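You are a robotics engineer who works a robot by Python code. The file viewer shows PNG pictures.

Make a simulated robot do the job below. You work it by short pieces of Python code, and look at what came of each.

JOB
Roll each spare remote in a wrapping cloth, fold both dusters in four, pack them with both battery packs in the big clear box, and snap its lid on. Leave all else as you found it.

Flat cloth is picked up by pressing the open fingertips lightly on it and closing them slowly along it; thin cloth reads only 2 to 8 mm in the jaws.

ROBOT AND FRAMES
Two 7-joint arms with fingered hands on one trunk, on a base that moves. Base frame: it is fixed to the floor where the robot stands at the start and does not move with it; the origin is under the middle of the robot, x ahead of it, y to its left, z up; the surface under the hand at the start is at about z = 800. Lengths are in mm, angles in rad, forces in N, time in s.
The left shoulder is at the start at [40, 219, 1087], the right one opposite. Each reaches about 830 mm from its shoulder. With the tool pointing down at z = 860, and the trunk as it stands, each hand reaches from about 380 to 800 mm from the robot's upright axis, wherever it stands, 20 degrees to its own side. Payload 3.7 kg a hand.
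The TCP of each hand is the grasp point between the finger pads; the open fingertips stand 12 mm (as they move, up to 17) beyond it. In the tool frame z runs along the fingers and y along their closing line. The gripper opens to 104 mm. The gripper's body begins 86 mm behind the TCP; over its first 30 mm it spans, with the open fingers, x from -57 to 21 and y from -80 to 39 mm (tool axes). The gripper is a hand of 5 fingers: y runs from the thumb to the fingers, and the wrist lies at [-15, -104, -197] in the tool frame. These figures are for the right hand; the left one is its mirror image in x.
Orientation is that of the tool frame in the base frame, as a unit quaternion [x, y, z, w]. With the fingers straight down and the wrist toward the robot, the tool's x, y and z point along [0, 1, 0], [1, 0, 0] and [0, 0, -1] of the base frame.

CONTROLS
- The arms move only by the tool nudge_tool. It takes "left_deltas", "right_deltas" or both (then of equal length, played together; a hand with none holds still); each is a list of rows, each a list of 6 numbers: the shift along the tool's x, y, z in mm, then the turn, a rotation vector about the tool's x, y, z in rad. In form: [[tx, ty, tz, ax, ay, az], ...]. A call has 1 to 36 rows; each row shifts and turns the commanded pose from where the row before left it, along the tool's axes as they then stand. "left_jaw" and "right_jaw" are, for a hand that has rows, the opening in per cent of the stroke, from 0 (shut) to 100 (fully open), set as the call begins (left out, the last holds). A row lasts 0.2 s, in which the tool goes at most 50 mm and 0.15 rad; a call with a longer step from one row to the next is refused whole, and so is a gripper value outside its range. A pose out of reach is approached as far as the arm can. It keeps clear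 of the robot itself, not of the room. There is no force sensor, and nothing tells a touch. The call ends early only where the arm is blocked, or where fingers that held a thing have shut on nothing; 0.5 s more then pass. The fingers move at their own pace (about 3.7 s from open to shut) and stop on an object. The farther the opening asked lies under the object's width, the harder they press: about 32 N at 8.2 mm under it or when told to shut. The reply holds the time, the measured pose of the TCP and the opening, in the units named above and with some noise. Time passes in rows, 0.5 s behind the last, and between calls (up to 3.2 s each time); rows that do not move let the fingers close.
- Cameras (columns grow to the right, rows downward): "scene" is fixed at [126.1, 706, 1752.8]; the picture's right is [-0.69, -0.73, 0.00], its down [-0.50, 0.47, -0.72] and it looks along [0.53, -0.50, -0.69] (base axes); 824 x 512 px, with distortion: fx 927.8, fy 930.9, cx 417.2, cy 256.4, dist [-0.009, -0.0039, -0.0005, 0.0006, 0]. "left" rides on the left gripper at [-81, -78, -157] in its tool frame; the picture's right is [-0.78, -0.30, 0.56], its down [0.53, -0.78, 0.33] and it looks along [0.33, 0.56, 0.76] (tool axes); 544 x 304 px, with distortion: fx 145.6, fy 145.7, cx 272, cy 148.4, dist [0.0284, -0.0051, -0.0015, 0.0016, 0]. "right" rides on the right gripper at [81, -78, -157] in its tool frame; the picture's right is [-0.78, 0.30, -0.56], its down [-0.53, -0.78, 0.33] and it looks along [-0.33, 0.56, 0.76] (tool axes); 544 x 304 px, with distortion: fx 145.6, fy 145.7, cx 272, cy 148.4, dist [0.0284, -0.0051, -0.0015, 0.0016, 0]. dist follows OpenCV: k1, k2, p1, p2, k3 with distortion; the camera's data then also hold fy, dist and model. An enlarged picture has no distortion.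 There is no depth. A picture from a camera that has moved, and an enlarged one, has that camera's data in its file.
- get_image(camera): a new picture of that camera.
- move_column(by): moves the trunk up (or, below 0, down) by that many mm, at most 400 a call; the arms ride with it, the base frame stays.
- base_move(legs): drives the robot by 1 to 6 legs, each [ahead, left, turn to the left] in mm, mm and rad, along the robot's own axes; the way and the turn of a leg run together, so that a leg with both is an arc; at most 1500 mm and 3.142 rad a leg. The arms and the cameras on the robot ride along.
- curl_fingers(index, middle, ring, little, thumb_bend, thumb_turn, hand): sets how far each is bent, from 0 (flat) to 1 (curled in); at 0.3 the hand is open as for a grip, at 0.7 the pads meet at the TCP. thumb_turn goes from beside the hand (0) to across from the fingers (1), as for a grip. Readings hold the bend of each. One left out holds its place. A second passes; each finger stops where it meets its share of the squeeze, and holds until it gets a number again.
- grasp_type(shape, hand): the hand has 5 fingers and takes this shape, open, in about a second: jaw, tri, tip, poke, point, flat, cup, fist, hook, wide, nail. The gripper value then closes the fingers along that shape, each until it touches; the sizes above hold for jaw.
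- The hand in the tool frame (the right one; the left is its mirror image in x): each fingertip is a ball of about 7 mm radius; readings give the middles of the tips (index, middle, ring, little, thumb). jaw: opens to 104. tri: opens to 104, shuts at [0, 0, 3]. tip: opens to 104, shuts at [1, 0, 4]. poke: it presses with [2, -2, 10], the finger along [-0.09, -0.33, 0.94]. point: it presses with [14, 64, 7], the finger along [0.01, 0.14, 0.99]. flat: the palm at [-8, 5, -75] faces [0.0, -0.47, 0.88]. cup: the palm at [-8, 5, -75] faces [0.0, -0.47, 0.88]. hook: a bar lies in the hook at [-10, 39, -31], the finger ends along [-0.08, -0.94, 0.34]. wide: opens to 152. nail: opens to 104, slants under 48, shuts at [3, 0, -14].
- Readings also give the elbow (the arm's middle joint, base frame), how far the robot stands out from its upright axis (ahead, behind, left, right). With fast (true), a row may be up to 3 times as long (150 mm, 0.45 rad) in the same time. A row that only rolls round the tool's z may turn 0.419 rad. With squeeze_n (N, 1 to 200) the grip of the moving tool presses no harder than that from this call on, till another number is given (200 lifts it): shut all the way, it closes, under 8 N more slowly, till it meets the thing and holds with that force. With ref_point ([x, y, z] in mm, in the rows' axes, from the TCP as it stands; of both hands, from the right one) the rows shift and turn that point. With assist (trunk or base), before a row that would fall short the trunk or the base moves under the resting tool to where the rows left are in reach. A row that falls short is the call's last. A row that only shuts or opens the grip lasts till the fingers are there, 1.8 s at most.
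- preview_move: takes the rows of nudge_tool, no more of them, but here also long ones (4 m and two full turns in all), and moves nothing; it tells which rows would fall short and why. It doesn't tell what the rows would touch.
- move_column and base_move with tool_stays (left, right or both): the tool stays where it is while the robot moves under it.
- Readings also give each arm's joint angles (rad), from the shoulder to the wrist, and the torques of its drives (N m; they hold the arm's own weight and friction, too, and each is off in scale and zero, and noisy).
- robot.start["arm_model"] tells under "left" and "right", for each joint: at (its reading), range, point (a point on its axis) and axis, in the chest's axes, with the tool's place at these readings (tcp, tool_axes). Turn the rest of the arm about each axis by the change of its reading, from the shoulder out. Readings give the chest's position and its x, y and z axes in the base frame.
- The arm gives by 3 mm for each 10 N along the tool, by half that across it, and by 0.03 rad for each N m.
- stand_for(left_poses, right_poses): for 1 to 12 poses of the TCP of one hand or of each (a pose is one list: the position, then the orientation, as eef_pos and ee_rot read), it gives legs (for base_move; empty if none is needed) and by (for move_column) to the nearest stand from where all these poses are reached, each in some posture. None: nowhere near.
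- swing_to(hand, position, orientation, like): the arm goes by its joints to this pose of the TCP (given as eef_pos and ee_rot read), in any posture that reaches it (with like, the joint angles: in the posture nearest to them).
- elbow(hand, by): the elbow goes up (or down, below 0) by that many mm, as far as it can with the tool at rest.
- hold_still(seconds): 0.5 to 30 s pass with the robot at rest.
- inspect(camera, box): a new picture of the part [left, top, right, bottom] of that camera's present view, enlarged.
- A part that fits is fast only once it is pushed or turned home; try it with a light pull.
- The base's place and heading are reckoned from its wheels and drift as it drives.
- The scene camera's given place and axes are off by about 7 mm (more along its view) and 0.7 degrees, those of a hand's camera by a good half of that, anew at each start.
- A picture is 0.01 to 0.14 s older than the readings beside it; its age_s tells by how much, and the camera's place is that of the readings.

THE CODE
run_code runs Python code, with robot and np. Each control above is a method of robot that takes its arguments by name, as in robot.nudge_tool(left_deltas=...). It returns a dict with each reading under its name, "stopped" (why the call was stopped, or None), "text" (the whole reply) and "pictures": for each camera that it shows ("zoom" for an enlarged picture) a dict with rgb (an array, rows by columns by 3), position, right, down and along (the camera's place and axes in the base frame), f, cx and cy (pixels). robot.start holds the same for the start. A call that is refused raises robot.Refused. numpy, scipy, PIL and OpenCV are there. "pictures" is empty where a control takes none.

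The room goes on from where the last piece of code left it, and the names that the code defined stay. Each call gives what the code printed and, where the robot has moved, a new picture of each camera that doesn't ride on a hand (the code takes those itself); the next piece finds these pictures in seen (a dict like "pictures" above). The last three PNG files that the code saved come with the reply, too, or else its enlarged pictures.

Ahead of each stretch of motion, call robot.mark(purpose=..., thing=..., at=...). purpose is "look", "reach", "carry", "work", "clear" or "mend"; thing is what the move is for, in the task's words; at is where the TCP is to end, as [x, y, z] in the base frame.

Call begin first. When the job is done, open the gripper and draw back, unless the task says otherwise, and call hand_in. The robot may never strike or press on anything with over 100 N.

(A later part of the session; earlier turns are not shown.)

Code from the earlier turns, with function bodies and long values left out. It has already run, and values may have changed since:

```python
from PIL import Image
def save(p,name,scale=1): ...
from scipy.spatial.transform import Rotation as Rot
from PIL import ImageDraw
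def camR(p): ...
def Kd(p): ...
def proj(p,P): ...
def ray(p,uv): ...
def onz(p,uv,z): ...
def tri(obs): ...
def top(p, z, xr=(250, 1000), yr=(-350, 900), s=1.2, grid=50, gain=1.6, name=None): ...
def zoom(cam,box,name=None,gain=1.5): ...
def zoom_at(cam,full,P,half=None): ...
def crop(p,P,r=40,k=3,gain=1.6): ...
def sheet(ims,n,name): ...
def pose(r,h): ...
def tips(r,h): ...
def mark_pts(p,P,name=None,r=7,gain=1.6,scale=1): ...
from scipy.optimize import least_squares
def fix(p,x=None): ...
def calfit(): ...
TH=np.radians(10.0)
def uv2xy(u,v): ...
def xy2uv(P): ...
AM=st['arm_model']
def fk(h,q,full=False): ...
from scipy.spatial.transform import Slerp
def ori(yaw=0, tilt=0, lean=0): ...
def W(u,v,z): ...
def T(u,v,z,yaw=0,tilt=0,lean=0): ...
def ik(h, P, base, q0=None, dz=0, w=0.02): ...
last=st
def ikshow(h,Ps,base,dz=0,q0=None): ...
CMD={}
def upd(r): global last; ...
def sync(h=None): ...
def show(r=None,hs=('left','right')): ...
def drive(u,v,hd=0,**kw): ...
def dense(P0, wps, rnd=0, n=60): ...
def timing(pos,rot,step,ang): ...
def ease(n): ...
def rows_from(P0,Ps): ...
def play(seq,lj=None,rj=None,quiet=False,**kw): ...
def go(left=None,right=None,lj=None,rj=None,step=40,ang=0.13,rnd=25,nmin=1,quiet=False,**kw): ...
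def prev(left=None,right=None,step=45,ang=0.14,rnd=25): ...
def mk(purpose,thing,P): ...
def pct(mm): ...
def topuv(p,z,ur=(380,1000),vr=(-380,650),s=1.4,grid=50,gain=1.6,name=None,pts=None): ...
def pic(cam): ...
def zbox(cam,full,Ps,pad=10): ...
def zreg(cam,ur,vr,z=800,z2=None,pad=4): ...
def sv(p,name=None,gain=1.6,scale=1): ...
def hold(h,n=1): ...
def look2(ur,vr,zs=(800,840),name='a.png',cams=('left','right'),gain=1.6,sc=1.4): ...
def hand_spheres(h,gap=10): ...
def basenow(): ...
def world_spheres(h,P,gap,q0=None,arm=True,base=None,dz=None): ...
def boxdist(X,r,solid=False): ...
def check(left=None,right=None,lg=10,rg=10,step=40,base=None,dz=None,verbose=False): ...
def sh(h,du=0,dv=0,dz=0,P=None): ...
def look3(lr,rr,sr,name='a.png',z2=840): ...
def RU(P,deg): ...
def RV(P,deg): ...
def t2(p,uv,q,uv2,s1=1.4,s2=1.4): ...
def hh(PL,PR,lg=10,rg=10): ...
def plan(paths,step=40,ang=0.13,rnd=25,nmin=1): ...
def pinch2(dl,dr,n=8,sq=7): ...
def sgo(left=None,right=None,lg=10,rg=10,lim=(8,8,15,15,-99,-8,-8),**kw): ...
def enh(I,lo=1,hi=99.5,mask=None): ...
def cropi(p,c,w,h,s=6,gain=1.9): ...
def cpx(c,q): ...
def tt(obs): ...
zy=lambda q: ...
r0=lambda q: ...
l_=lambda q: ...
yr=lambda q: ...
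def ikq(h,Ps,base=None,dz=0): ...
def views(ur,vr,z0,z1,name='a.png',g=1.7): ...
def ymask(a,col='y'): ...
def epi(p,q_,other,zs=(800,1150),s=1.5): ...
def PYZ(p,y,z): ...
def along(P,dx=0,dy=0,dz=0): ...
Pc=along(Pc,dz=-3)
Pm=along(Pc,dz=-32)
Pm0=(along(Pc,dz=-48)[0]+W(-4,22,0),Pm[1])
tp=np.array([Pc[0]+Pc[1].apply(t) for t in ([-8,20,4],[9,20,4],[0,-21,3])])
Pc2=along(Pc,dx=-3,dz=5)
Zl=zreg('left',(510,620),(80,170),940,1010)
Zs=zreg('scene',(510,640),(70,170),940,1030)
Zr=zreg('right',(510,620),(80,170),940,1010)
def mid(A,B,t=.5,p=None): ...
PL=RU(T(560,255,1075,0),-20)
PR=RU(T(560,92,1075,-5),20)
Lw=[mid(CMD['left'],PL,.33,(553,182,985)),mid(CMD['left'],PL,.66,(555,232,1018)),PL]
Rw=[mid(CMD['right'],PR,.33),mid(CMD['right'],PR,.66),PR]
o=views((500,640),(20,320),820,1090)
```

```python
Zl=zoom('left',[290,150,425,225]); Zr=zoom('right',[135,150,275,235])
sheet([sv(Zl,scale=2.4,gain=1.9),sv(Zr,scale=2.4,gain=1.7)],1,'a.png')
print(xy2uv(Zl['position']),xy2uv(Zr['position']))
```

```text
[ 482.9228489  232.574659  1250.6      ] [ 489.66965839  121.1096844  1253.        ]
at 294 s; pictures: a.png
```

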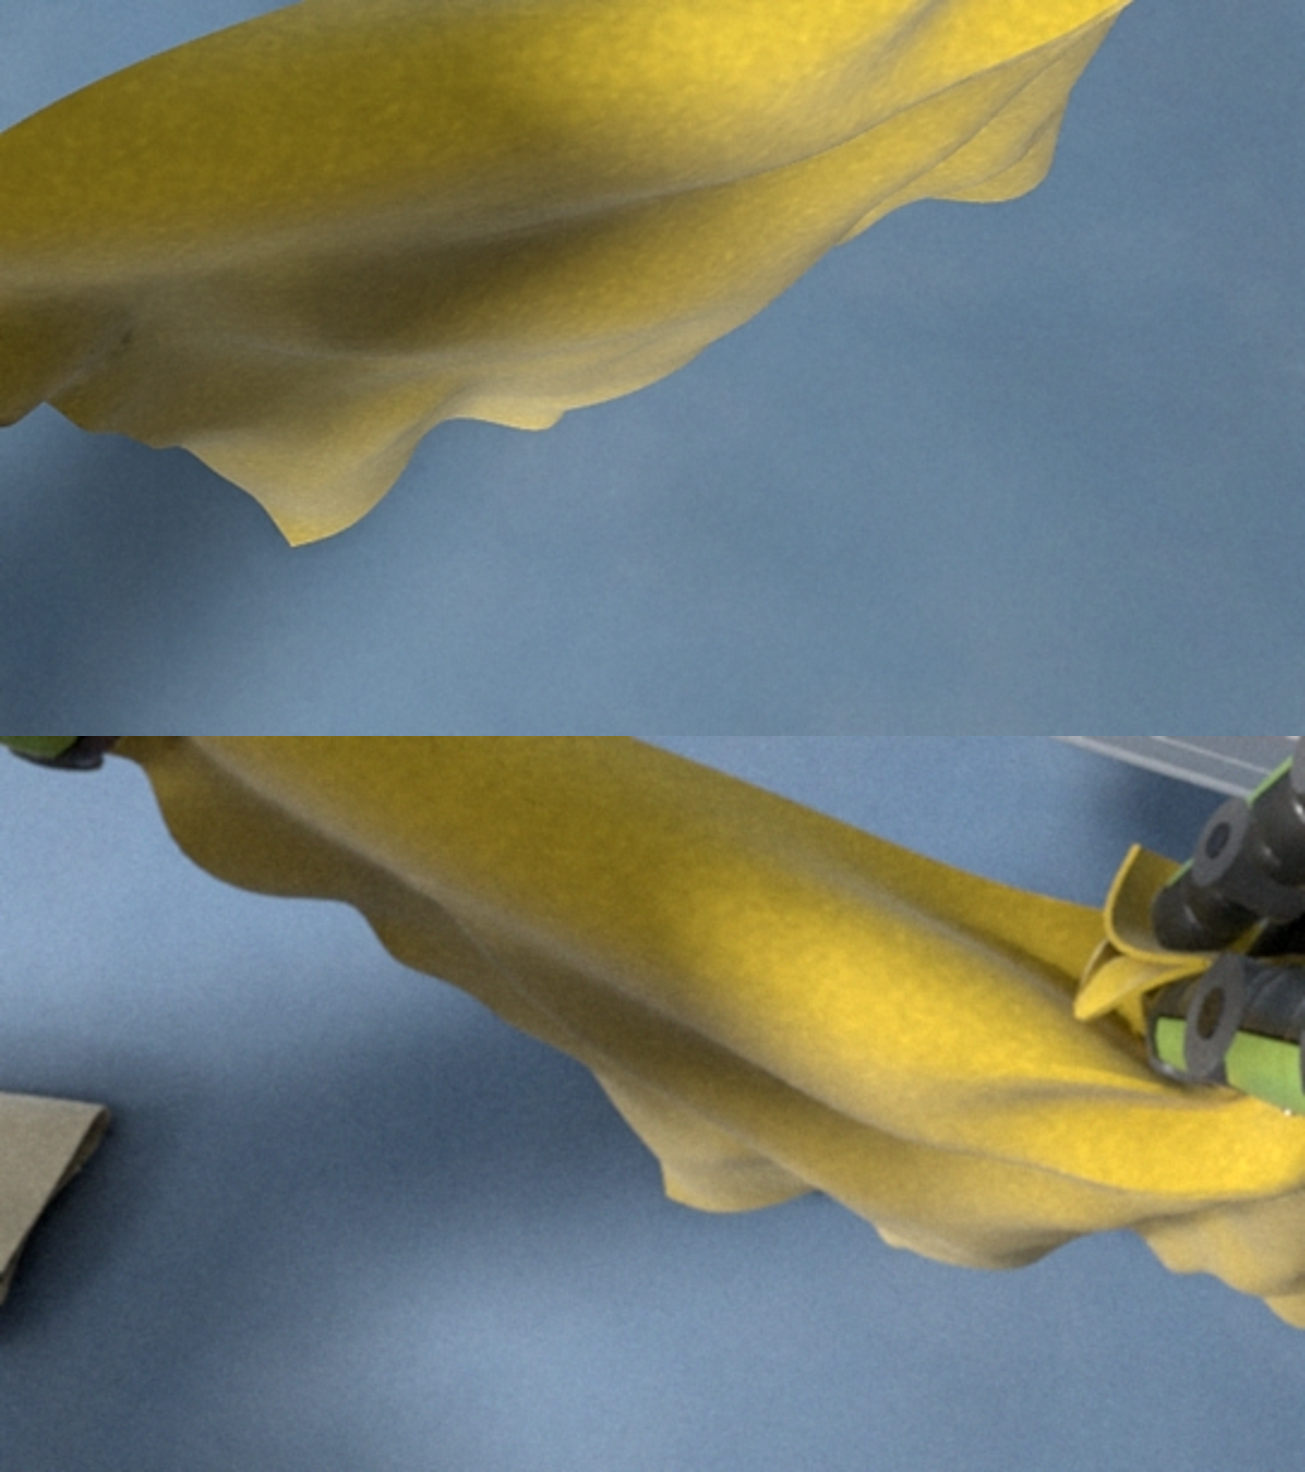

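```python
PL=RU(T(545,250,1160,0,5),-15); PR=RU(T(545,92,1150,-5,5),20)
mk('work','yellow duster',PL)
sgo(left=[PL],right=[PR],step=30,quiet=True)
upd(robot.grasp_type(shape='tri',hand='right'))
PR2=RU(T(540,70,970,5),62)
mk('reach','yellow duster, first corner anew',PR2)
sgo(right=[RU(T(540,60,1080,0),40),PR2],rj=pct(30),rg=100,step=25,lim=(8,8,20,15,-99,-8,-8))
o={c[0]:zreg(c,(460,640),(150,330),830,1160) for c in ('left','right','scene')}
sheet([sv(o['l'],scale=1.4,gain=1.8),sv(o['r'],scale=1.4,gain=1.8),sv(o['s'],scale=.92),sv(pic('right'),scale=1.4)],2,'a.png')
```

```text
min: hands 43 box 243 wallR 58 wallB 373 table 313 ikL -0 ikR -0 rows [3, 0, 0, 0, 0, 1, 1] of 4
min: hands 60 box 128 wallR -27 wallB 357 table 154 ikL -0 ikR -0 rows [0, 7, 5, 7, 7, 0, 5] of 8
Traceback (most recent call last):
  File "code123", line 7, in <module>
    sgo(right=[RU(T(540,60,1080,0),40),PR2],rj=pct(30),rg=100,step=25,lim=(8,8,20,15,-99,-8,-8))
    ~~~^^^^^^^^^^^^^^^^^^^^^^^^^^^^^^^^^^^^^^^^^^^^^^^^^^^^^^^^^^^^^^^^^^^^^^^^^^^^^^^^^^^^^^^^^
  File "code97", line 4, in sgo
    if (res<np.array(lim)).any(): raise RuntimeError('clearance too small: %s'%res.round(0))
                                  ^^^^^^^^^^^^^^^^^^^^^^^^^^^^^^^^^^^^^^^^^^^^^^^^^^^^^^^^^^
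RuntimeError: clearance too small: [ 60. 128. -27. 357. 154.  -0.  -0.]
at 297 s; pictures: scene
```

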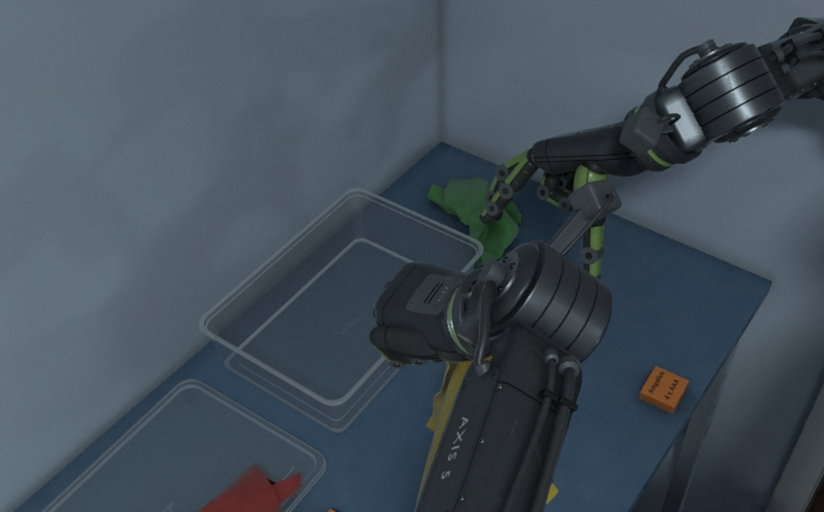

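```python
show()
o={c[0]:zreg(c,(460,640),(150,330),830,1160) for c in ('left','right','scene')}
sheet([sv(o['l'],scale=1.4,gain=1.8),sv(o['r'],scale=1.4,gain=1.8),sv(o['s'],scale=.92),sv(pic('right'),scale=1.4)],2,'a.png')
```

```text
t 296.8 stopped None
  left [ 545.3  250.3 1160.9] err [0.3 0.3 0.9] [ 0.2 -0.4  0. ] gap 0.0 elb [ 324.  584. 1273.] q [1.73, 0.87, -1.38, 2.13, 1.18, -1.35, 1.4]
  right [ 544.7   91.4 1150.6] err [-0.3 -0.6  0.6] [ 0.6 -0.1 -0.1] gap 95.8 elb [ 381. -254. 1237.] q [1.55, 0.62, -1.22, 2.09, 1.04, -1.55, 1.61]
at 305 s; pictures: a.png
```

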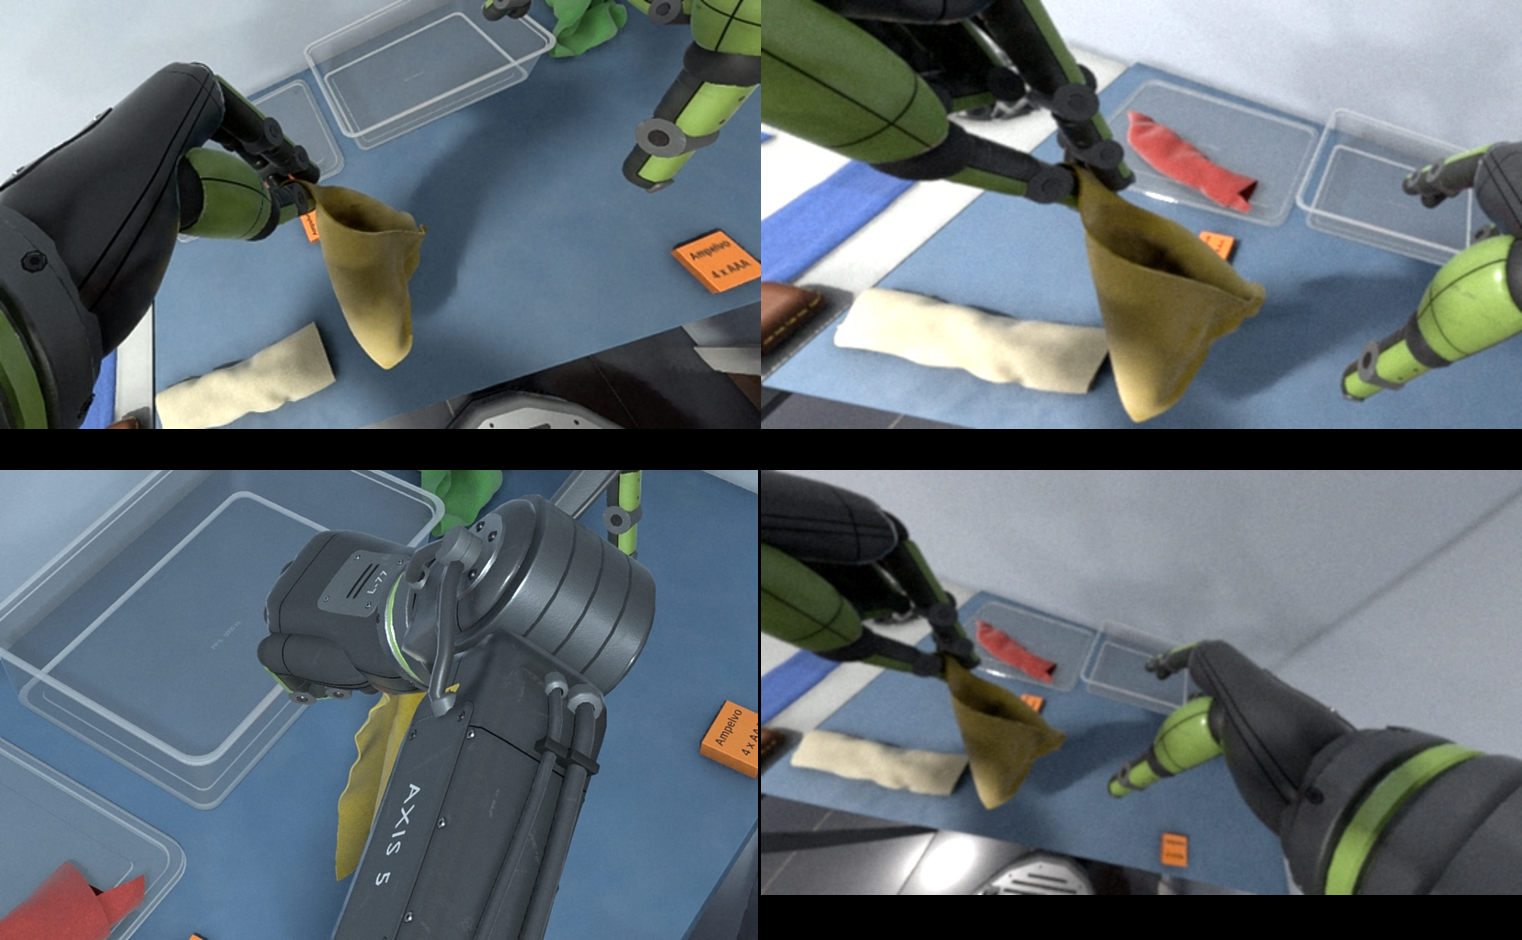

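```python
def DZ(): return last['chest position'][2]-1086.8
def ik_elb(h,P,ez,base=None,dz=None,q0=None):
    base=base or basenow(); dz=DZ() if dz is None else dz
    Rb=Rot.from_euler('z',TH+np.radians(base[2])); c=W(base[0],base[1],1086.8+dz)+Rb.apply([3,1,0])
    p=Rb.inv().apply(P[0]-c); M=(Rb.inv()*P[1]); q0=np.array(last[h+'_joint angles'] if q0 is None else q0); rg=np.array(AM[h]['range']); q0=np.clip(q0,rg[:,0]+.01,rg[:,1]-.01)
    def f(q):
        a,b,Pj,A=fk(h,q,True); return np.r_[(a-p)/100,(Rot.from_matrix(b)*M.inv()).as_rotvec()*2,((Rb.apply(Pj[3])+c)[2]-ez)/3000]
    s=least_squares(f,q0,bounds=(rg[:,0]+.005,rg[:,1]-.005)); a,b,Pj,A=fk(h,s.x,True)
    return s.x,np.linalg.norm(s.fun[:6])*100,xy2uv(Rb.apply(Pj)+c)
def jpath(h,q1,n=8):
    base=basenow(); Rb=Rot.from_euler('z',TH+np.radians(base[2])); c=W(base[0],base[1],1086.8+DZ())+Rb.apply([3,1,0]); q0=np.array(last[h+'_joint angles'])
    for t in np.linspace(0,1,n):
        a,b,Pj,A=fk(h,q0+t*(q1-q0),True); J=xy2uv(Rb.apply(Pj)+c); print(xy2uv(Rb.apply(a)+c).round(0),'elb',J[3].round(0),'wr',J[5].round(0))
PR2=RU(T(530,80,960,0),62)
for ez in (1100,1030,980):
    q,e,J=ik_elb('right',PR2,ez); print(ez,round(e,1),q.round(2),J[3].round(0),J[5].round(0))
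q,e,J=ik_elb('right',PR2,985); jpath('right',q)
print(t2(o['l'],(388,369),o['r'],(1137-761,421)),t2(o['l'],(425,229),o['r'],(1262-761,292)))
```

```text
1100 0.0 [ 0.82  0.95 -1.32  1.96  0.46 -0.25  1.87] [ 259. -335. 1100.] [ 426. -101. 1039.]
1030 0.0 [ 0.43  0.8  -0.8   1.96  0.93 -0.46  1.19] [ 217. -307. 1030.] [ 426. -101. 1039.]
980 0.0 [ 0.23  0.61 -0.49  1.96  1.01 -0.68  0.91] [ 188. -263.  980.] [ 426. -101. 1039.]
[ 540.   85. 1153.] elb [ 377. -259. 1237.] wr [ 419.   17. 1328.]
[ 535.  108. 1124.] elb [ 373. -260. 1189.] wr [ 435.    6. 1296.]
[ 532.  124. 1098.] elb [ 360. -261. 1143.] wr [ 448.   -7. 1259.]
[ 530.  133. 1075.] elb [ 339. -262. 1100.] wr [ 457.  -22. 1219.]
[ 530.  132. 1051.] elb [ 310. -264. 1061.] wr [ 460.  -39. 1176.]
[ 532.  124. 1025.] elb [ 275. -265. 1029.] wr [ 456.  -58. 1131.]
[533. 106. 994.] elb [ 235. -267. 1003.] wr [ 445.  -79. 1085.]
[530.  80. 960.] elb [ 191. -268.  985.] wr [ 426. -101. 1039.]
(array([444., 275., 834.]), np.float64(9.1)) (array([547., 180., 996.]), np.float64(7.7))
at 305 s; pictures: none, as the robot has not moved
```

```python
def swing(h,P,q):
    r=upd(robot.swing_to(hand=h,position=[float(x) for x in P[0]],orientation=[float(x) for x in P[1].as_quat()],like=[float(x) for x in q])); sync(h); show(r,[h]); return r
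swing('right',PR2,q)
o={c[0]:zreg(c,(430,640),(160,330),830,1160) for c in ('left','right','scene')}
sheet([sv(o['l'],scale=1.4,gain=1.8),sv(o['r'],scale=1.4,gain=1.8),sv(o['s'],scale=.92),sv(pic('right'),scale=1.4)],2,'a.png')
```

```text
t 311.3 stopped None
  right [530.   79.7 960.4] err [0. 0. 0.] [0. 0. 0.] gap 103.6 elb [ 189. -270.  988.] q [0.24, 0.65, -0.51, 1.98, 1.01, -0.65, 0.94]
at 312 s; pictures: scene, a.png
```

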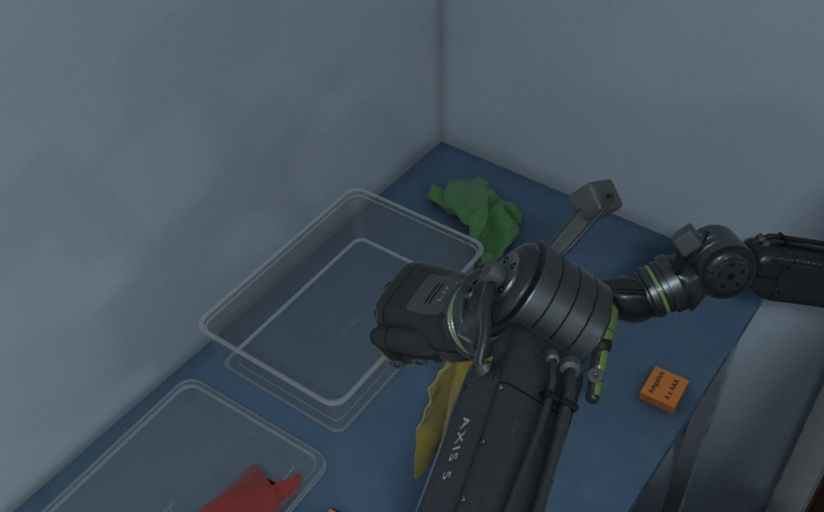

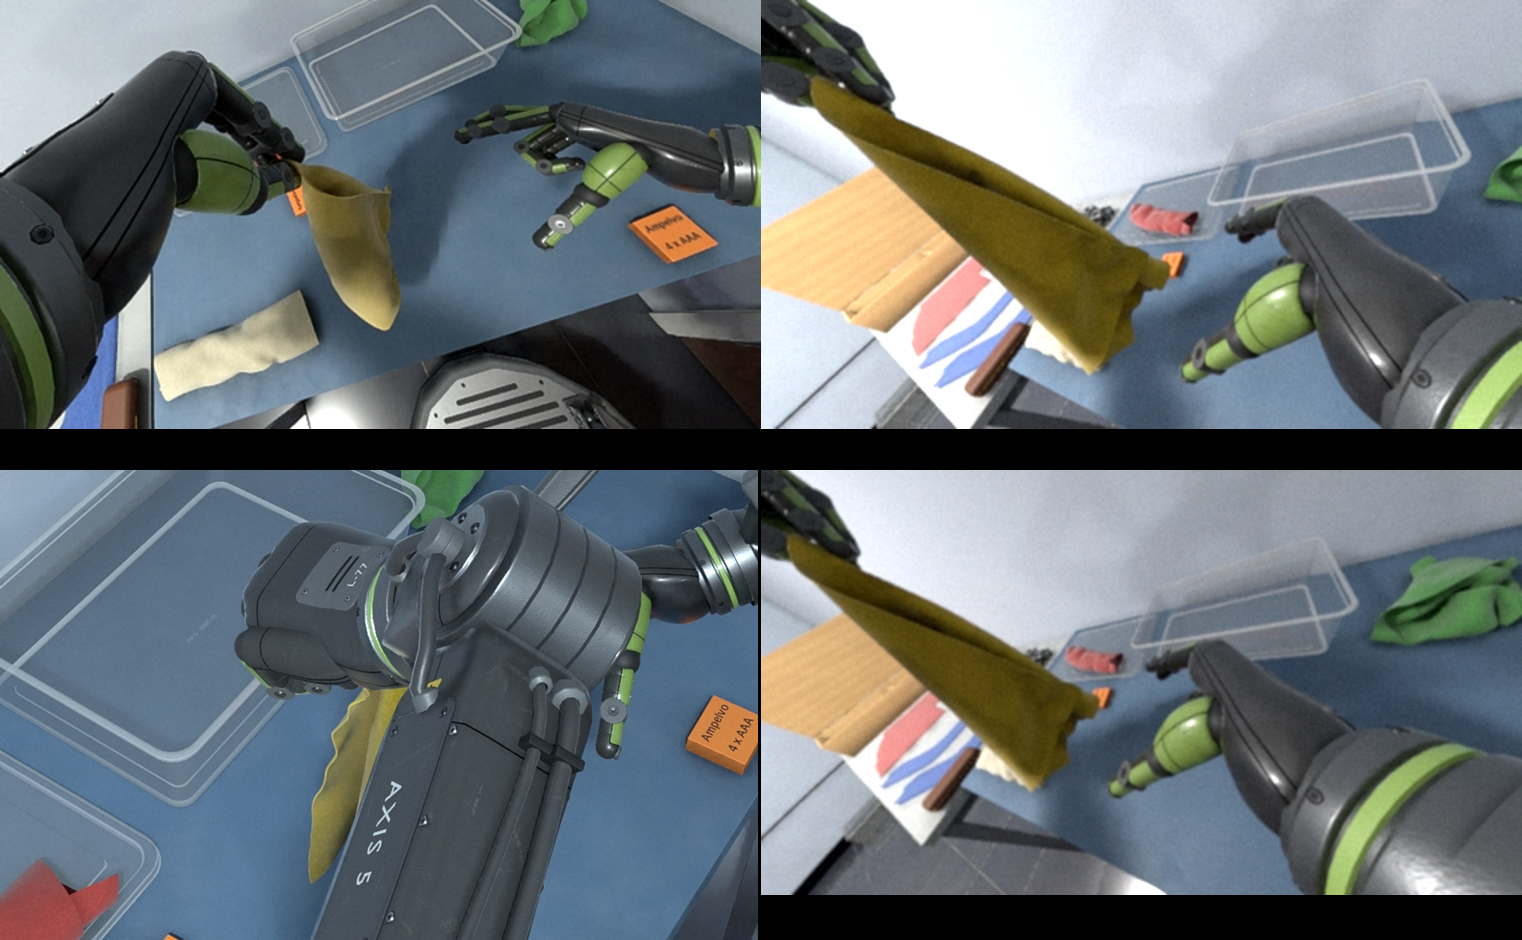

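```python
Zr=zoom('right',[110,110,275,245]); Zl=zoom('left',[290,135,380,235]); Zr2=zoom('right',[110,110,275,245])
def gam(p,g=2.2,k=.7,scale=2):
    a=(np.clip(p['rgb']/255.*g,0,1)**k*255).astype(np.uint8); I=Image.fromarray(a); return I.resize((int(I.width*scale),int(I.height*scale)),Image.BICUBIC)
sheet([gam(Zr,2.6),gam(Zl,1.9,.8)],1,'a.png'); print(np.abs(Zr['rgb'].astype(float)-Zr2['rgb']).mean())
```

```text
2.6164535032253946
at 312 s; pictures: a.png
```

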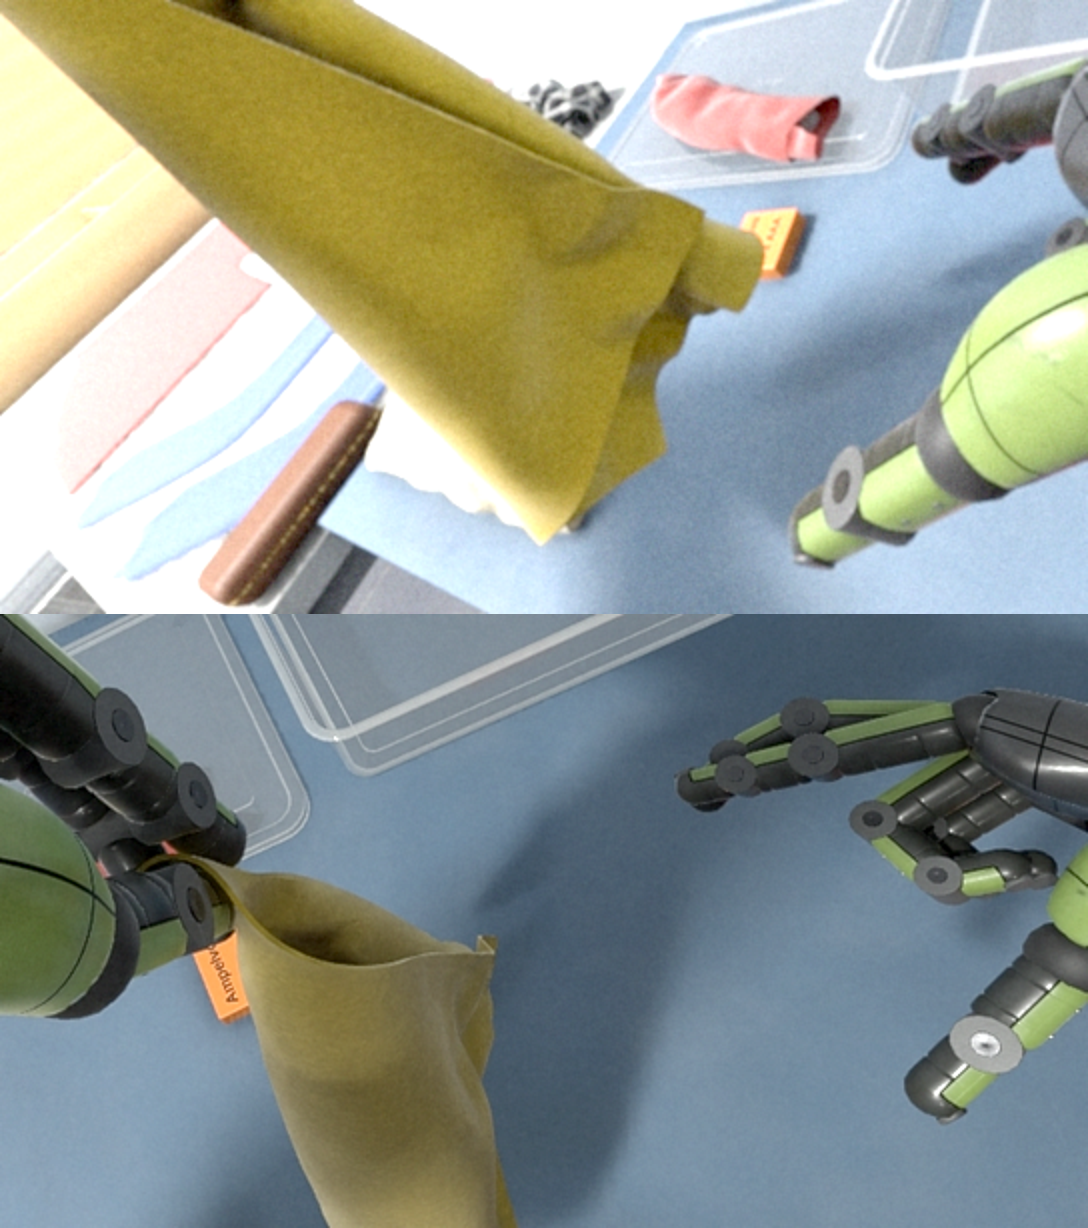

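```python
Zl2=zoom('left',[300,170,390,260])
print('A',t2(Zr,(703,212),Zl,(493,955-614),2,2))
print('flute2',t2(Zr,(762,245),Zl,(496,938-614),2,2),t2(Zr,(742,311),Zl,(496,938-614),2,2))
def epil(p,uvs,q,s=2,s2=2,rng=(60,500)):
    out=[]
    for uv in uvs:
        d=ray(p,np.array([uv])/s)[0]; X=p['position']+np.linspace(*rng,200)[:,None]*d; out.append((X,proj(q,X)*s2))
    return out
def drawepi(I,E,step=10):
    d=ImageDraw.Draw(I); cols=['red','cyan','magenta','lime','white','orange','blue']
    for k,(X,uv) in enumerate(E):
        ok=~np.isnan(uv[:,0]); d.line([tuple(a) for a in uv[ok]],fill=cols[k%7])
        for i in range(0,200,step):
            if ok[i]: d.text(tuple(uv[i]),'%d'%i,fill=cols[k%7])
    return I
uvs=[(703,212),(762,245),(742,311),(543,545),(640,330),(620,188),(450,118)]
E=epil(Zr,uvs,Zl2); drawepi(gam(Zl2,1.9,.8),E).save('a.png')
```

```text
A (array([564., 183., 957.]), np.float64(0.3))
flute2 (array([574., 178., 926.]), np.float64(4.6)) (array([560., 179., 922.]), np.float64(18.9))
at 312 s; pictures: a.png
```

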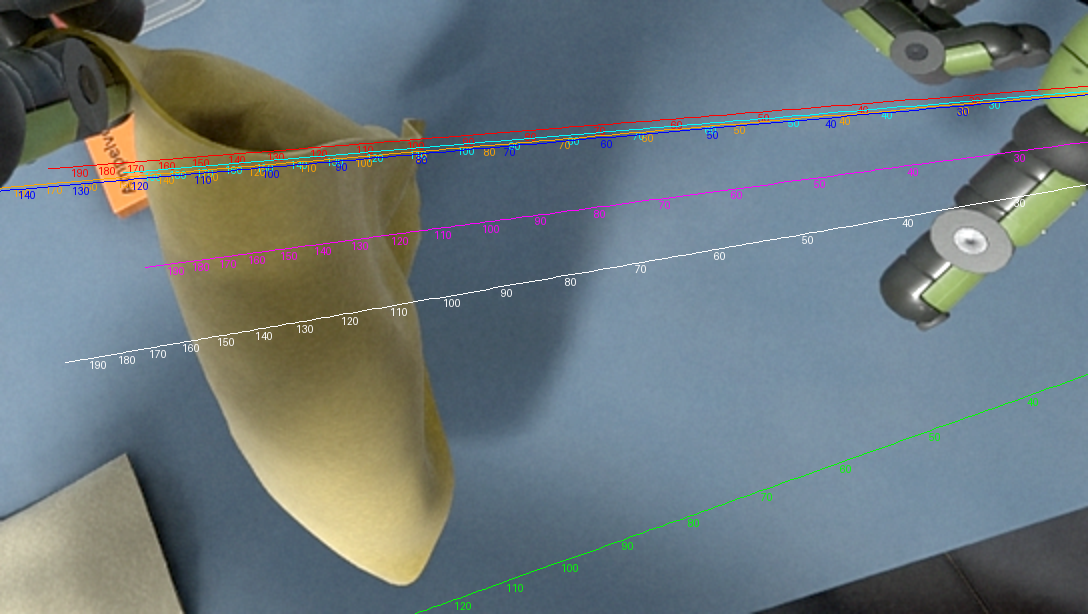

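```python
Ap=W(564,183,950)
c=proj(pic('right'),np.array([Ap]))[0]; c2=proj(pic('left'),np.array([Ap]))[0]
def avgzoom(cam,box,n=4):
    ps=[zoom(cam,box) for _ in range(n)]; p=dict(ps[-1]); p['rgb']=np.mean([q['rgb'].astype(float) for q in ps],0); return fix(p) if cam=='scene' else p
Zr=avgzoom('right',[int(c[0]-40),int(c[1]-22),int(c[0]+40),int(c[1]+28)]); Zl=avgzoom('left',[int(c2[0]-35),int(c2[1]-20),int(c2[0]+35),int(c2[1]+25)])
sheet([gam(Zr,3.2,.9),gam(Zl,2,.9)],1,'a.png')
Zs=fix(zoom('scene',[380,300,560,500])); sv(Zs,'b.png',scale=1.3)
```

```text
at 312 s; pictures: a.png, b.png
```

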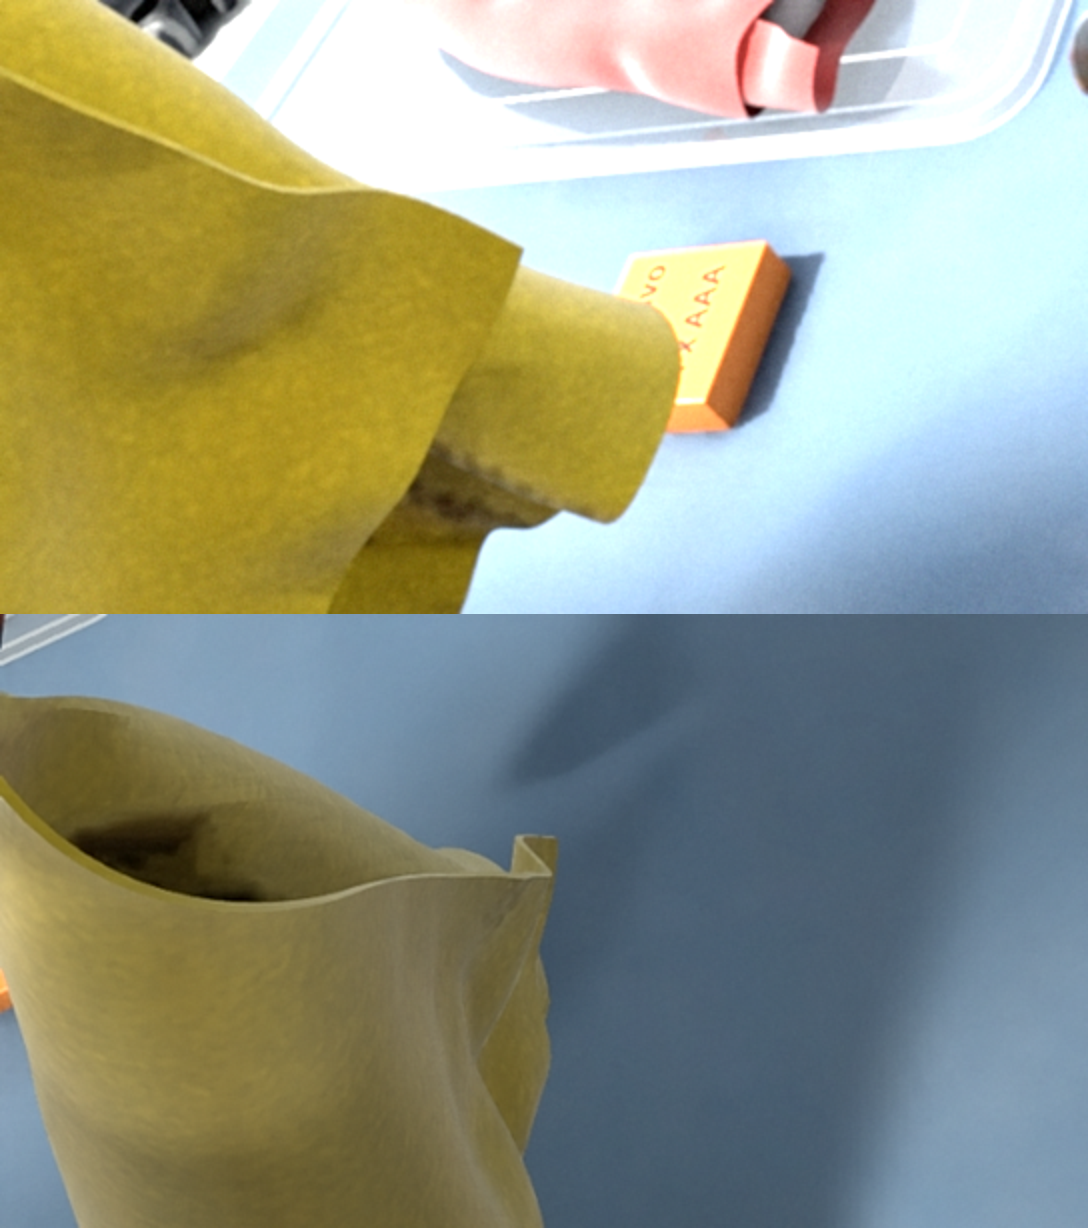

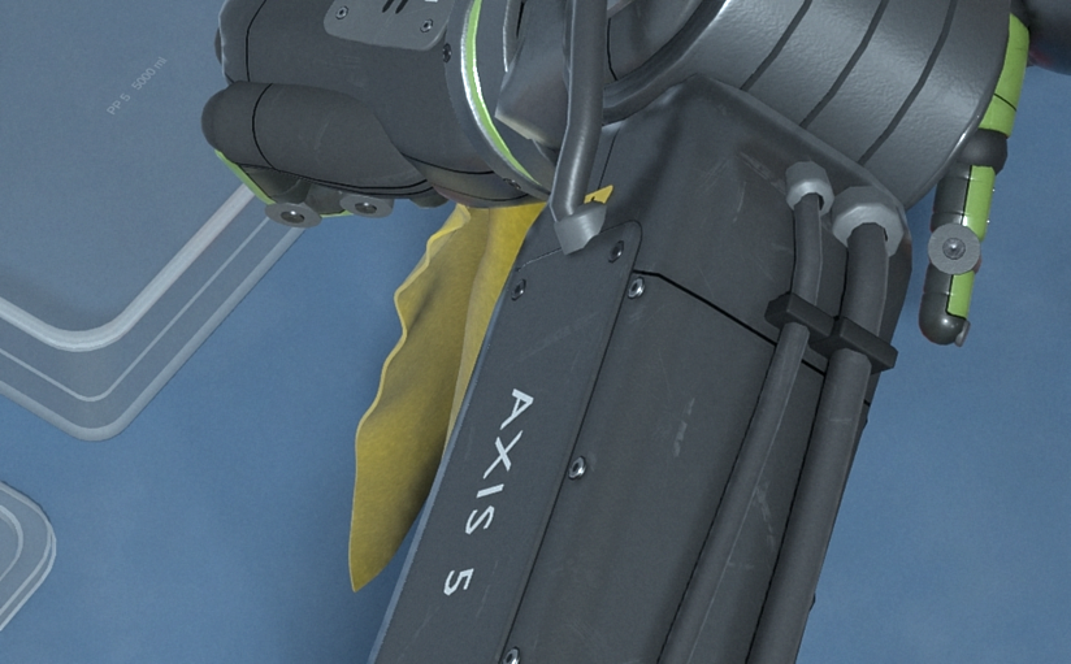

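```python
print('A',t2(Zr,(523,250),Zl,(550,876-614),2,2))
for q in [(680,350),(660,312),(610,520)]:
    print('tab',q,t2(Zr,q,Zl,(556,838-614),2,2),t2(Zr,q,Zl,(518,836-614),2,2),t2(Zr,q,Zl,(549,1050-614),2,2))
uvs=[(523,250),(385,190),(280,190),(460,385),(405,495),(680,350),(610,520)]
E=epil(Zr,uvs,Zl,rng=(230,340)); drawepi(gam(Zl,2,.9),E,20).save('a.png')
for k,(X,uv) in enumerate(E): print(uvs[k],[xy2uv(X[i]).round(0).tolist() for i in (60,80,100,120,140,160,180)])
print('C scene',[xy2uv(onz(Zs,np.array([(355,590)])/1.3,z)[0]).round(0).tolist() for z in (900,930,960)])
```

```text
A (array([564., 182., 956.]), np.float64(0.3))
tab (680, 350) (array([574., 177., 924.]), np.float64(5.5)) (array([578., 183., 919.]), np.float64(6.1)) (array([560., 190., 914.]), np.float64(13.6))
tab (660, 312) (array([574., 177., 931.]), np.float64(3.3)) (array([578., 183., 926.]), np.float64(3.8)) (array([560., 189., 922.]), np.float64(15.5))
tab (610, 520) (array([559., 179., 924.]), np.float64(19.6)) (array([563., 185., 919.]), np.float64(20.6)) (array([548., 194., 906.]), np.float64(1.2))
(523, 250) [[559.0, 173.0, 963.0], [564.0, 181.0, 957.0], [568.0, 189.0, 951.0], [573.0, 197.0, 945.0], [577.0, 205.0, 939.0], [582.0, 213.0, 933.0], [586.0, 221.0, 927.0]]
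(385, 190) [[558.0, 184.0, 980.0], [562.0, 193.0, 974.0], [567.0, 202.0, 969.0], [571.0, 210.0, 964.0], [575.0, 219.0, 958.0], [580.0, 228.0, 953.0], [584.0, 236.0, 948.0]]
(280, 190) [[552.0, 192.0, 988.0], [556.0, 201.0, 983.0], [560.0, 210.0, 978.0], [564.0, 219.0, 973.0], [568.0, 228.0, 968.0], [572.0, 237.0, 963.0], [576.0, 246.0, 958.0]]
(460, 385) [[540.0, 178.0, 958.0], [544.0, 186.0, 951.0], [548.0, 194.0, 945.0], [551.0, 203.0, 939.0], [555.0, 211.0, 933.0], [559.0, 220.0, 926.0], [562.0, 228.0, 920.0]]
(405, 495) [[525.0, 181.0, 954.0], [528.0, 190.0, 948.0], [531.0, 198.0, 941.0], [534.0, 207.0, 935.0], [537.0, 215.0, 929.0], [540.0, 224.0, 922.0], [543.0, 232.0, 916.0]]
(680, 350) [[556.0, 157.0, 942.0], [561.0, 165.0, 936.0], [565.0, 172.0, 929.0], [570.0, 180.0, 922.0], [574.0, 187.0, 915.0], [578.0, 195.0, 908.0], [583.0, 202.0, 901.0]]
(610, 520) [[533.0, 163.0, 935.0], [536.0, 170.0, 928.0], [539.0, 178.0, 921.0], [543.0, 186.0, 914.0], [546.0, 193.0, 907.0], [549.0, 201.0, 899.0], [553.0, 209.0, 892.0]]
C scene [[587.0, 239.0, 900.0], [575.0, 254.0, 930.0], [563.0, 270.0, 960.0]]
at 312 s; pictures: a.png
```

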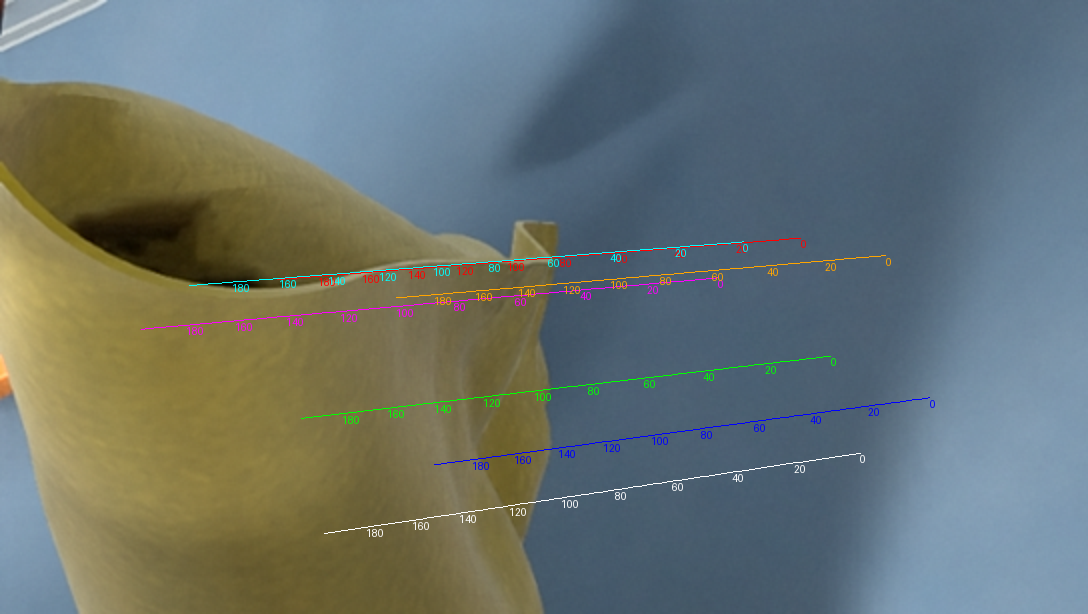

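```python
Pc=PYZ((558,193,962),(0.75,0.58,-0.25),(-0.62,0.77,-0.12))
Pm=along(Pc,dz=-58)
ikq('right',[mid(CMD['right'],Pm),Pm,Pc],dz=DZ())
sgo(right=[Pm],rj=pct(26),rg=60,step=20,ang=.08,nmin=11,lim=(8,8,20,15,-99,-8,-8))
Zr_old,Zl_old=Zr,Zl
Zr=zreg('right',(500,610),(150,260),900,1080); Zl=avgzoom('left',[int(c2[0]-50),int(c2[1]-35),int(c2[0]+55),int(c2[1]+30)])
sheet([gam(Zr,2.4,.9),gam(Zl,2,.9)],1,'a.png')
```

```text
[562. 114. 965.] err 0.0 [0.48, 0.41, -0.48, 1.53, 1.53, -0.99, 0.48] elb [ 262. -207.  982.] wr [ 529.  -98. 1030.]
[594. 148. 969.] err 0.0 [0.8, 0.15, -0.46, 0.83, 1.74, -1.38, 0.17] elb [ 348. -127. 1028.] wr [ 634.  -69. 1005.]
[558. 193. 962.] err 0.0 [0.68, 0.13, -0.5, 1.05, 1.69, -1.27, 0.28] elb [ 321. -119.  999.] wr [598. -24. 998.]
min: hands 200 box 70 wallR 48 wallB 289 table 115 ikL -0 ikR -0 rows [7, 7, 0, 7, 7, 0, 1] of 8
t 314.6 stopped None
  right [594.5 149.  969.2] err [0.4 0.9 0.2] [-0.1 -0.1 -0.3] gap 27.4 elb [ 349. -145. 1033.] q [0.82, 0.23, -0.62, 0.89, 1.9, -1.3, 0.16]
at 315 s; pictures: scene, a.png
```

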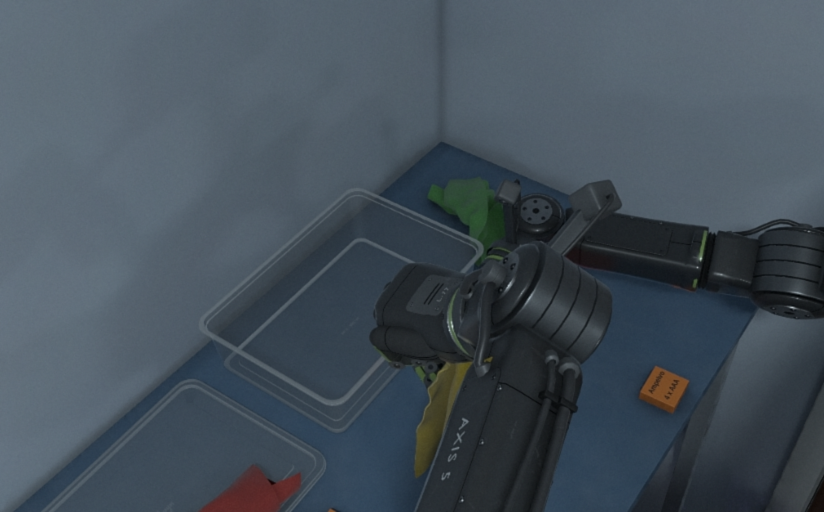

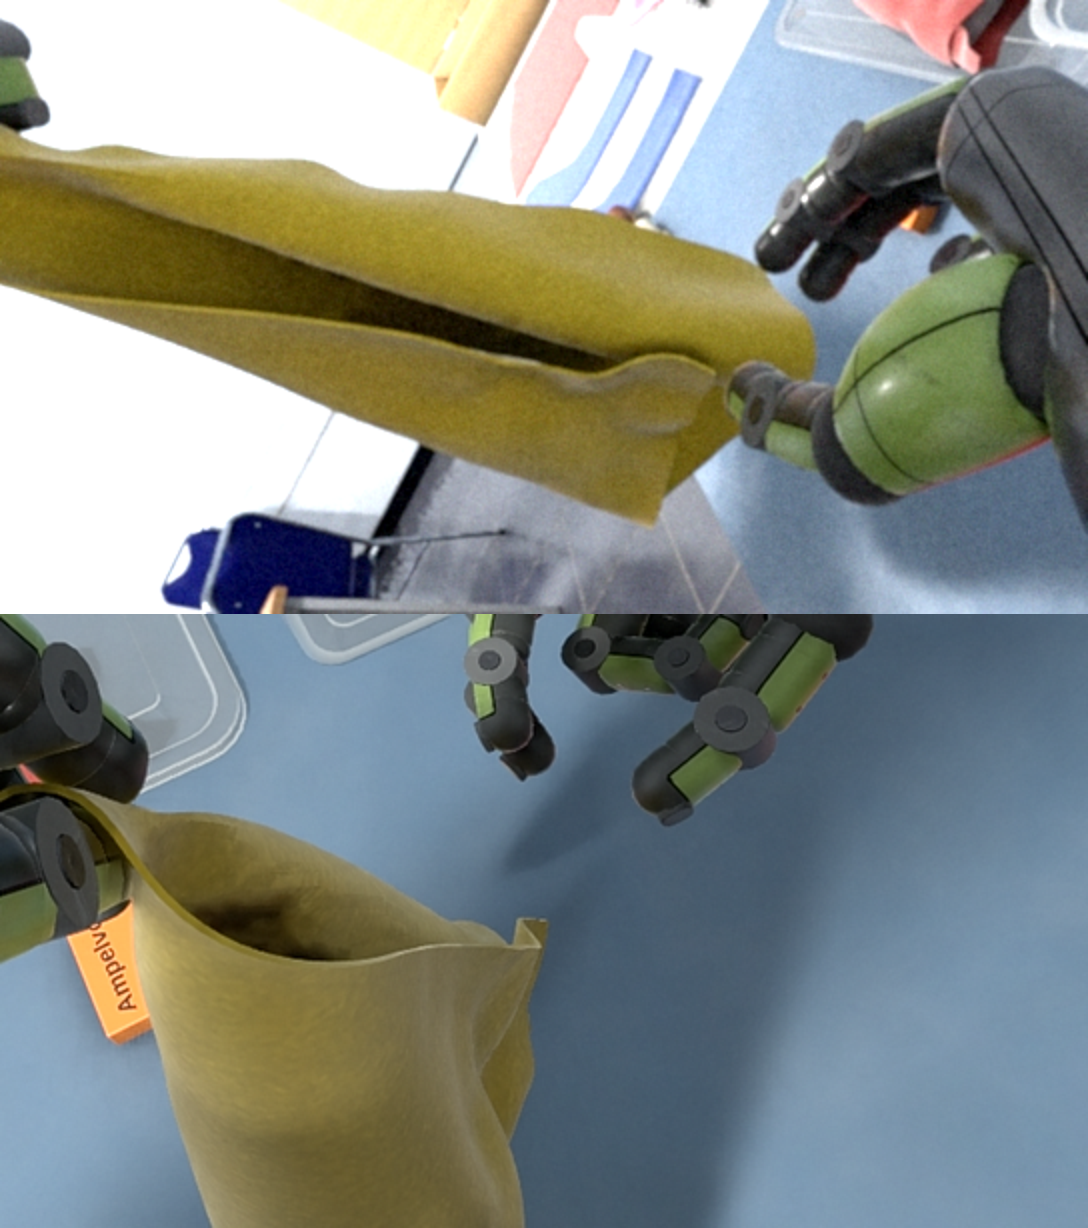

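```python
def curve3(p,pts,q,poly,s=2,s2=2,rng=(80,600),n=1500):
    poly=np.array(poly,float); t=np.r_[0,np.cumsum(np.linalg.norm(np.diff(poly,axis=0),axis=1))]; tt_=np.linspace(0,t[-1],600); PP=np.c_[np.interp(tt_,t,poly[:,0]),np.interp(tt_,t,poly[:,1])]; out=[]
    for uv in pts:
        d=ray(p,np.array([uv])/s)[0]; X=p['position']+np.linspace(*rng,n)[:,None]*d; U=np.nan_to_num(proj(q,X)*s2,nan=-1e5)
        D=np.linalg.norm(U[:,None]-PP[None],axis=2); i,j=np.unravel_index(D.argmin(),D.shape); out.append(xy2uv(X[i])); print(uv,xy2uv(X[i]).round(0),'res',D[i,j].round(1),PP[j].round(0))
    return np.array(out)
print('A',t2(Zr,(713,374),Zl,(540,948-614),2,2),t2(Zr,(713,374),Zr_old,(523,250),2,2))
pl=np.array([(540,948),(470,945),(420,948),(370,960),(310,962),(240,945),(180,905),(130,850)])-[0,614]
E3=curve3(Zr,[(675,355),(630,362),(590,375),(500,355),(350,325),(200,308),(60,298)],Zl,pl)
print('old right');E4=curve3(Zr,[(675,355),(630,362),(590,375),(500,355)],Zr_old,[(523,250),(450,212),(385,190),(280,190),(200,155),(0,70)])
print('bottom');curve3(Zr,[(697,410),(678,435),(670,465)],Zr_old,[(523,250),(495,320),(460,385),(405,495),(345,570),(330,614)])
print('foot2');curve3(Zr,[(815,350),(800,310),(765,270)],Zr_old,[(620,298),(660,312),(680,350),(668,420),(610,520)])
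print('crest');curve3(Zr,[(600,355),(500,328),(350,280)],Zl,np.array([(500,940),(450,920),(350,865),(250,820),(200,812)])-[0,614])
```

```text
A (array([559., 181., 956.]), np.float64(1.2)) (array([561., 175., 961.]), np.float64(0.5))
(675, 355) [558. 187. 969.] res 0.4 [521. 333.]
(630, 362) [553. 185. 984.] res 0.3 [535. 334.]
(590, 375) [547. 183. 995.] res 15.6 [540. 334.]
(500, 355) [ 543.  189. 1021.] res 0.7 [526. 333.]
(350, 325) [ 536.  200. 1059.] res 0.2 [474. 331.]
(200, 308) [ 528.  207. 1091.] res 0.3 [439. 333.]
(60, 298) [ 520.  211. 1117.] res 0.2 [418. 335.]
old right
(675, 355) [560. 182. 972.] res 0.8 [440. 209.]
(630, 362) [554. 183. 985.] res 0.1 [351. 190.]
(590, 375) [547. 183. 995.] res 0.2 [269. 185.]
(500, 355) [ 542.  192. 1020.] res 0.6 [54. 93.]
bottom
(697, 410) [535. 197. 942.] res 0.1 [419. 466.]
(678, 435) [546. 161. 971.] res 0.0 [504. 296.]
(670, 465) [524. 178. 955.] res 7.8 [405. 495.]
foot2
(815, 350) [574. 187. 915.] res 0.1 [679. 347.]
(800, 310) [582. 203. 918.] res 0.2 [621. 298.]
(765, 270) [587. 222. 928.] res 114.9 [620. 298.]
crest
(600, 355) [551. 189. 992.] res 23.3 [500. 326.]
(500, 328) [ 548.  196. 1022.] res 0.7 [485. 320.]
(350, 280) [ 546.  206. 1063.] res 0.9 [417. 288.]
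at 315 s; pictures: none, as the robot has not moved
```

```python
print(xy2uv(Zr['position']),Zr['f'])
Ee=curve3(Zr,[(60,298),(130,302),(200,308),(270,315)],Zl,pl)
Ec=curve3(Zr,[(100,182),(160,207),(210,228),(280,255)],Zl,np.array([(500,940),(450,920),(350,865),(250,820),(200,812),(160,815)])-[0,614])
def onray(p,uv,d,s=2): return p['position']+ray(p,np.array([uv])/s)[0]*d
for uv in [(130,250),(170,260),(215,270)]:
    print(uv,[xy2uv(onray(Zr,uv,d)).round(0).tolist() for d in (235,245,255,265)])
Rq=PYZ((0,0,0),(0.76,0.64,-0.01),(-0.62,0.735,-0.25))[1]
def PF(F,Rq=Rq,off=(0,20,4)): return (W(*F)-Rq.apply(off),Rq)
Fs=[(556,199,1100),(534,213,1102),(521,221,1102)]
for F in Fs: print(xy2uv(PF(F)[0]).round(0))
pp=np.array([PF(F)[0]+Rq.apply(t) for F in Fs for t in ([8,20,4],[-9,20,4])])
sheet([mark_pts(Zl,pp,scale=2,gain=2.),mark_pts(Zr,pp,scale=2,gain=2.4)],1,'a.png')
check(right=[PF((580,180,1085)),PF(Fs[0]),PF(Fs[2])],rg=26)
```

```text
[ 641.98006579    2.45868442 1085.9       ] 339.2
(60, 298) [ 520.  211. 1117.] res 0.2 [418. 335.]
(130, 302) [ 524.  209. 1105.] res 0.8 [427. 334.]
(200, 308) [ 528.  207. 1091.] res 0.3 [439. 333.]
(270, 315) [ 531.  204. 1077.] res 0.7 [455. 332.]
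(100, 182) [ 546.  225. 1122.] res 0.5 [260. 210.]
(160, 207) [ 546.  220. 1108.] res 0.5 [303. 230.]
(210, 228) [ 545.  216. 1097.] res 0.3 [339. 246.]
(280, 255) [ 545.  211. 1080.] res 0.3 [380. 268.]
(130, 250) [[537.0, 211.0, 1109.0], [532.0, 220.0, 1110.0], [528.0, 229.0, 1111.0], [523.0, 238.0, 1112.0]]
(170, 260) [[536.0, 212.0, 1101.0], [532.0, 221.0, 1102.0], [527.0, 230.0, 1103.0], [523.0, 238.0, 1103.0]]
(215, 270) [[536.0, 212.0, 1092.0], [532.0, 221.0, 1092.0], [527.0, 230.0, 1092.0], [523.0, 239.0, 1093.0]]
[ 543.  183. 1101.]
[ 521.  197. 1103.]
[ 508.  205. 1103.]
min: hands 39 box 84 wallR 143 wallB 293 table 134 ikL -0 ikR -0 rows [6, 0, 6, 0, 0, 0, 4] of 7
at 315 s; pictures: a.png
```

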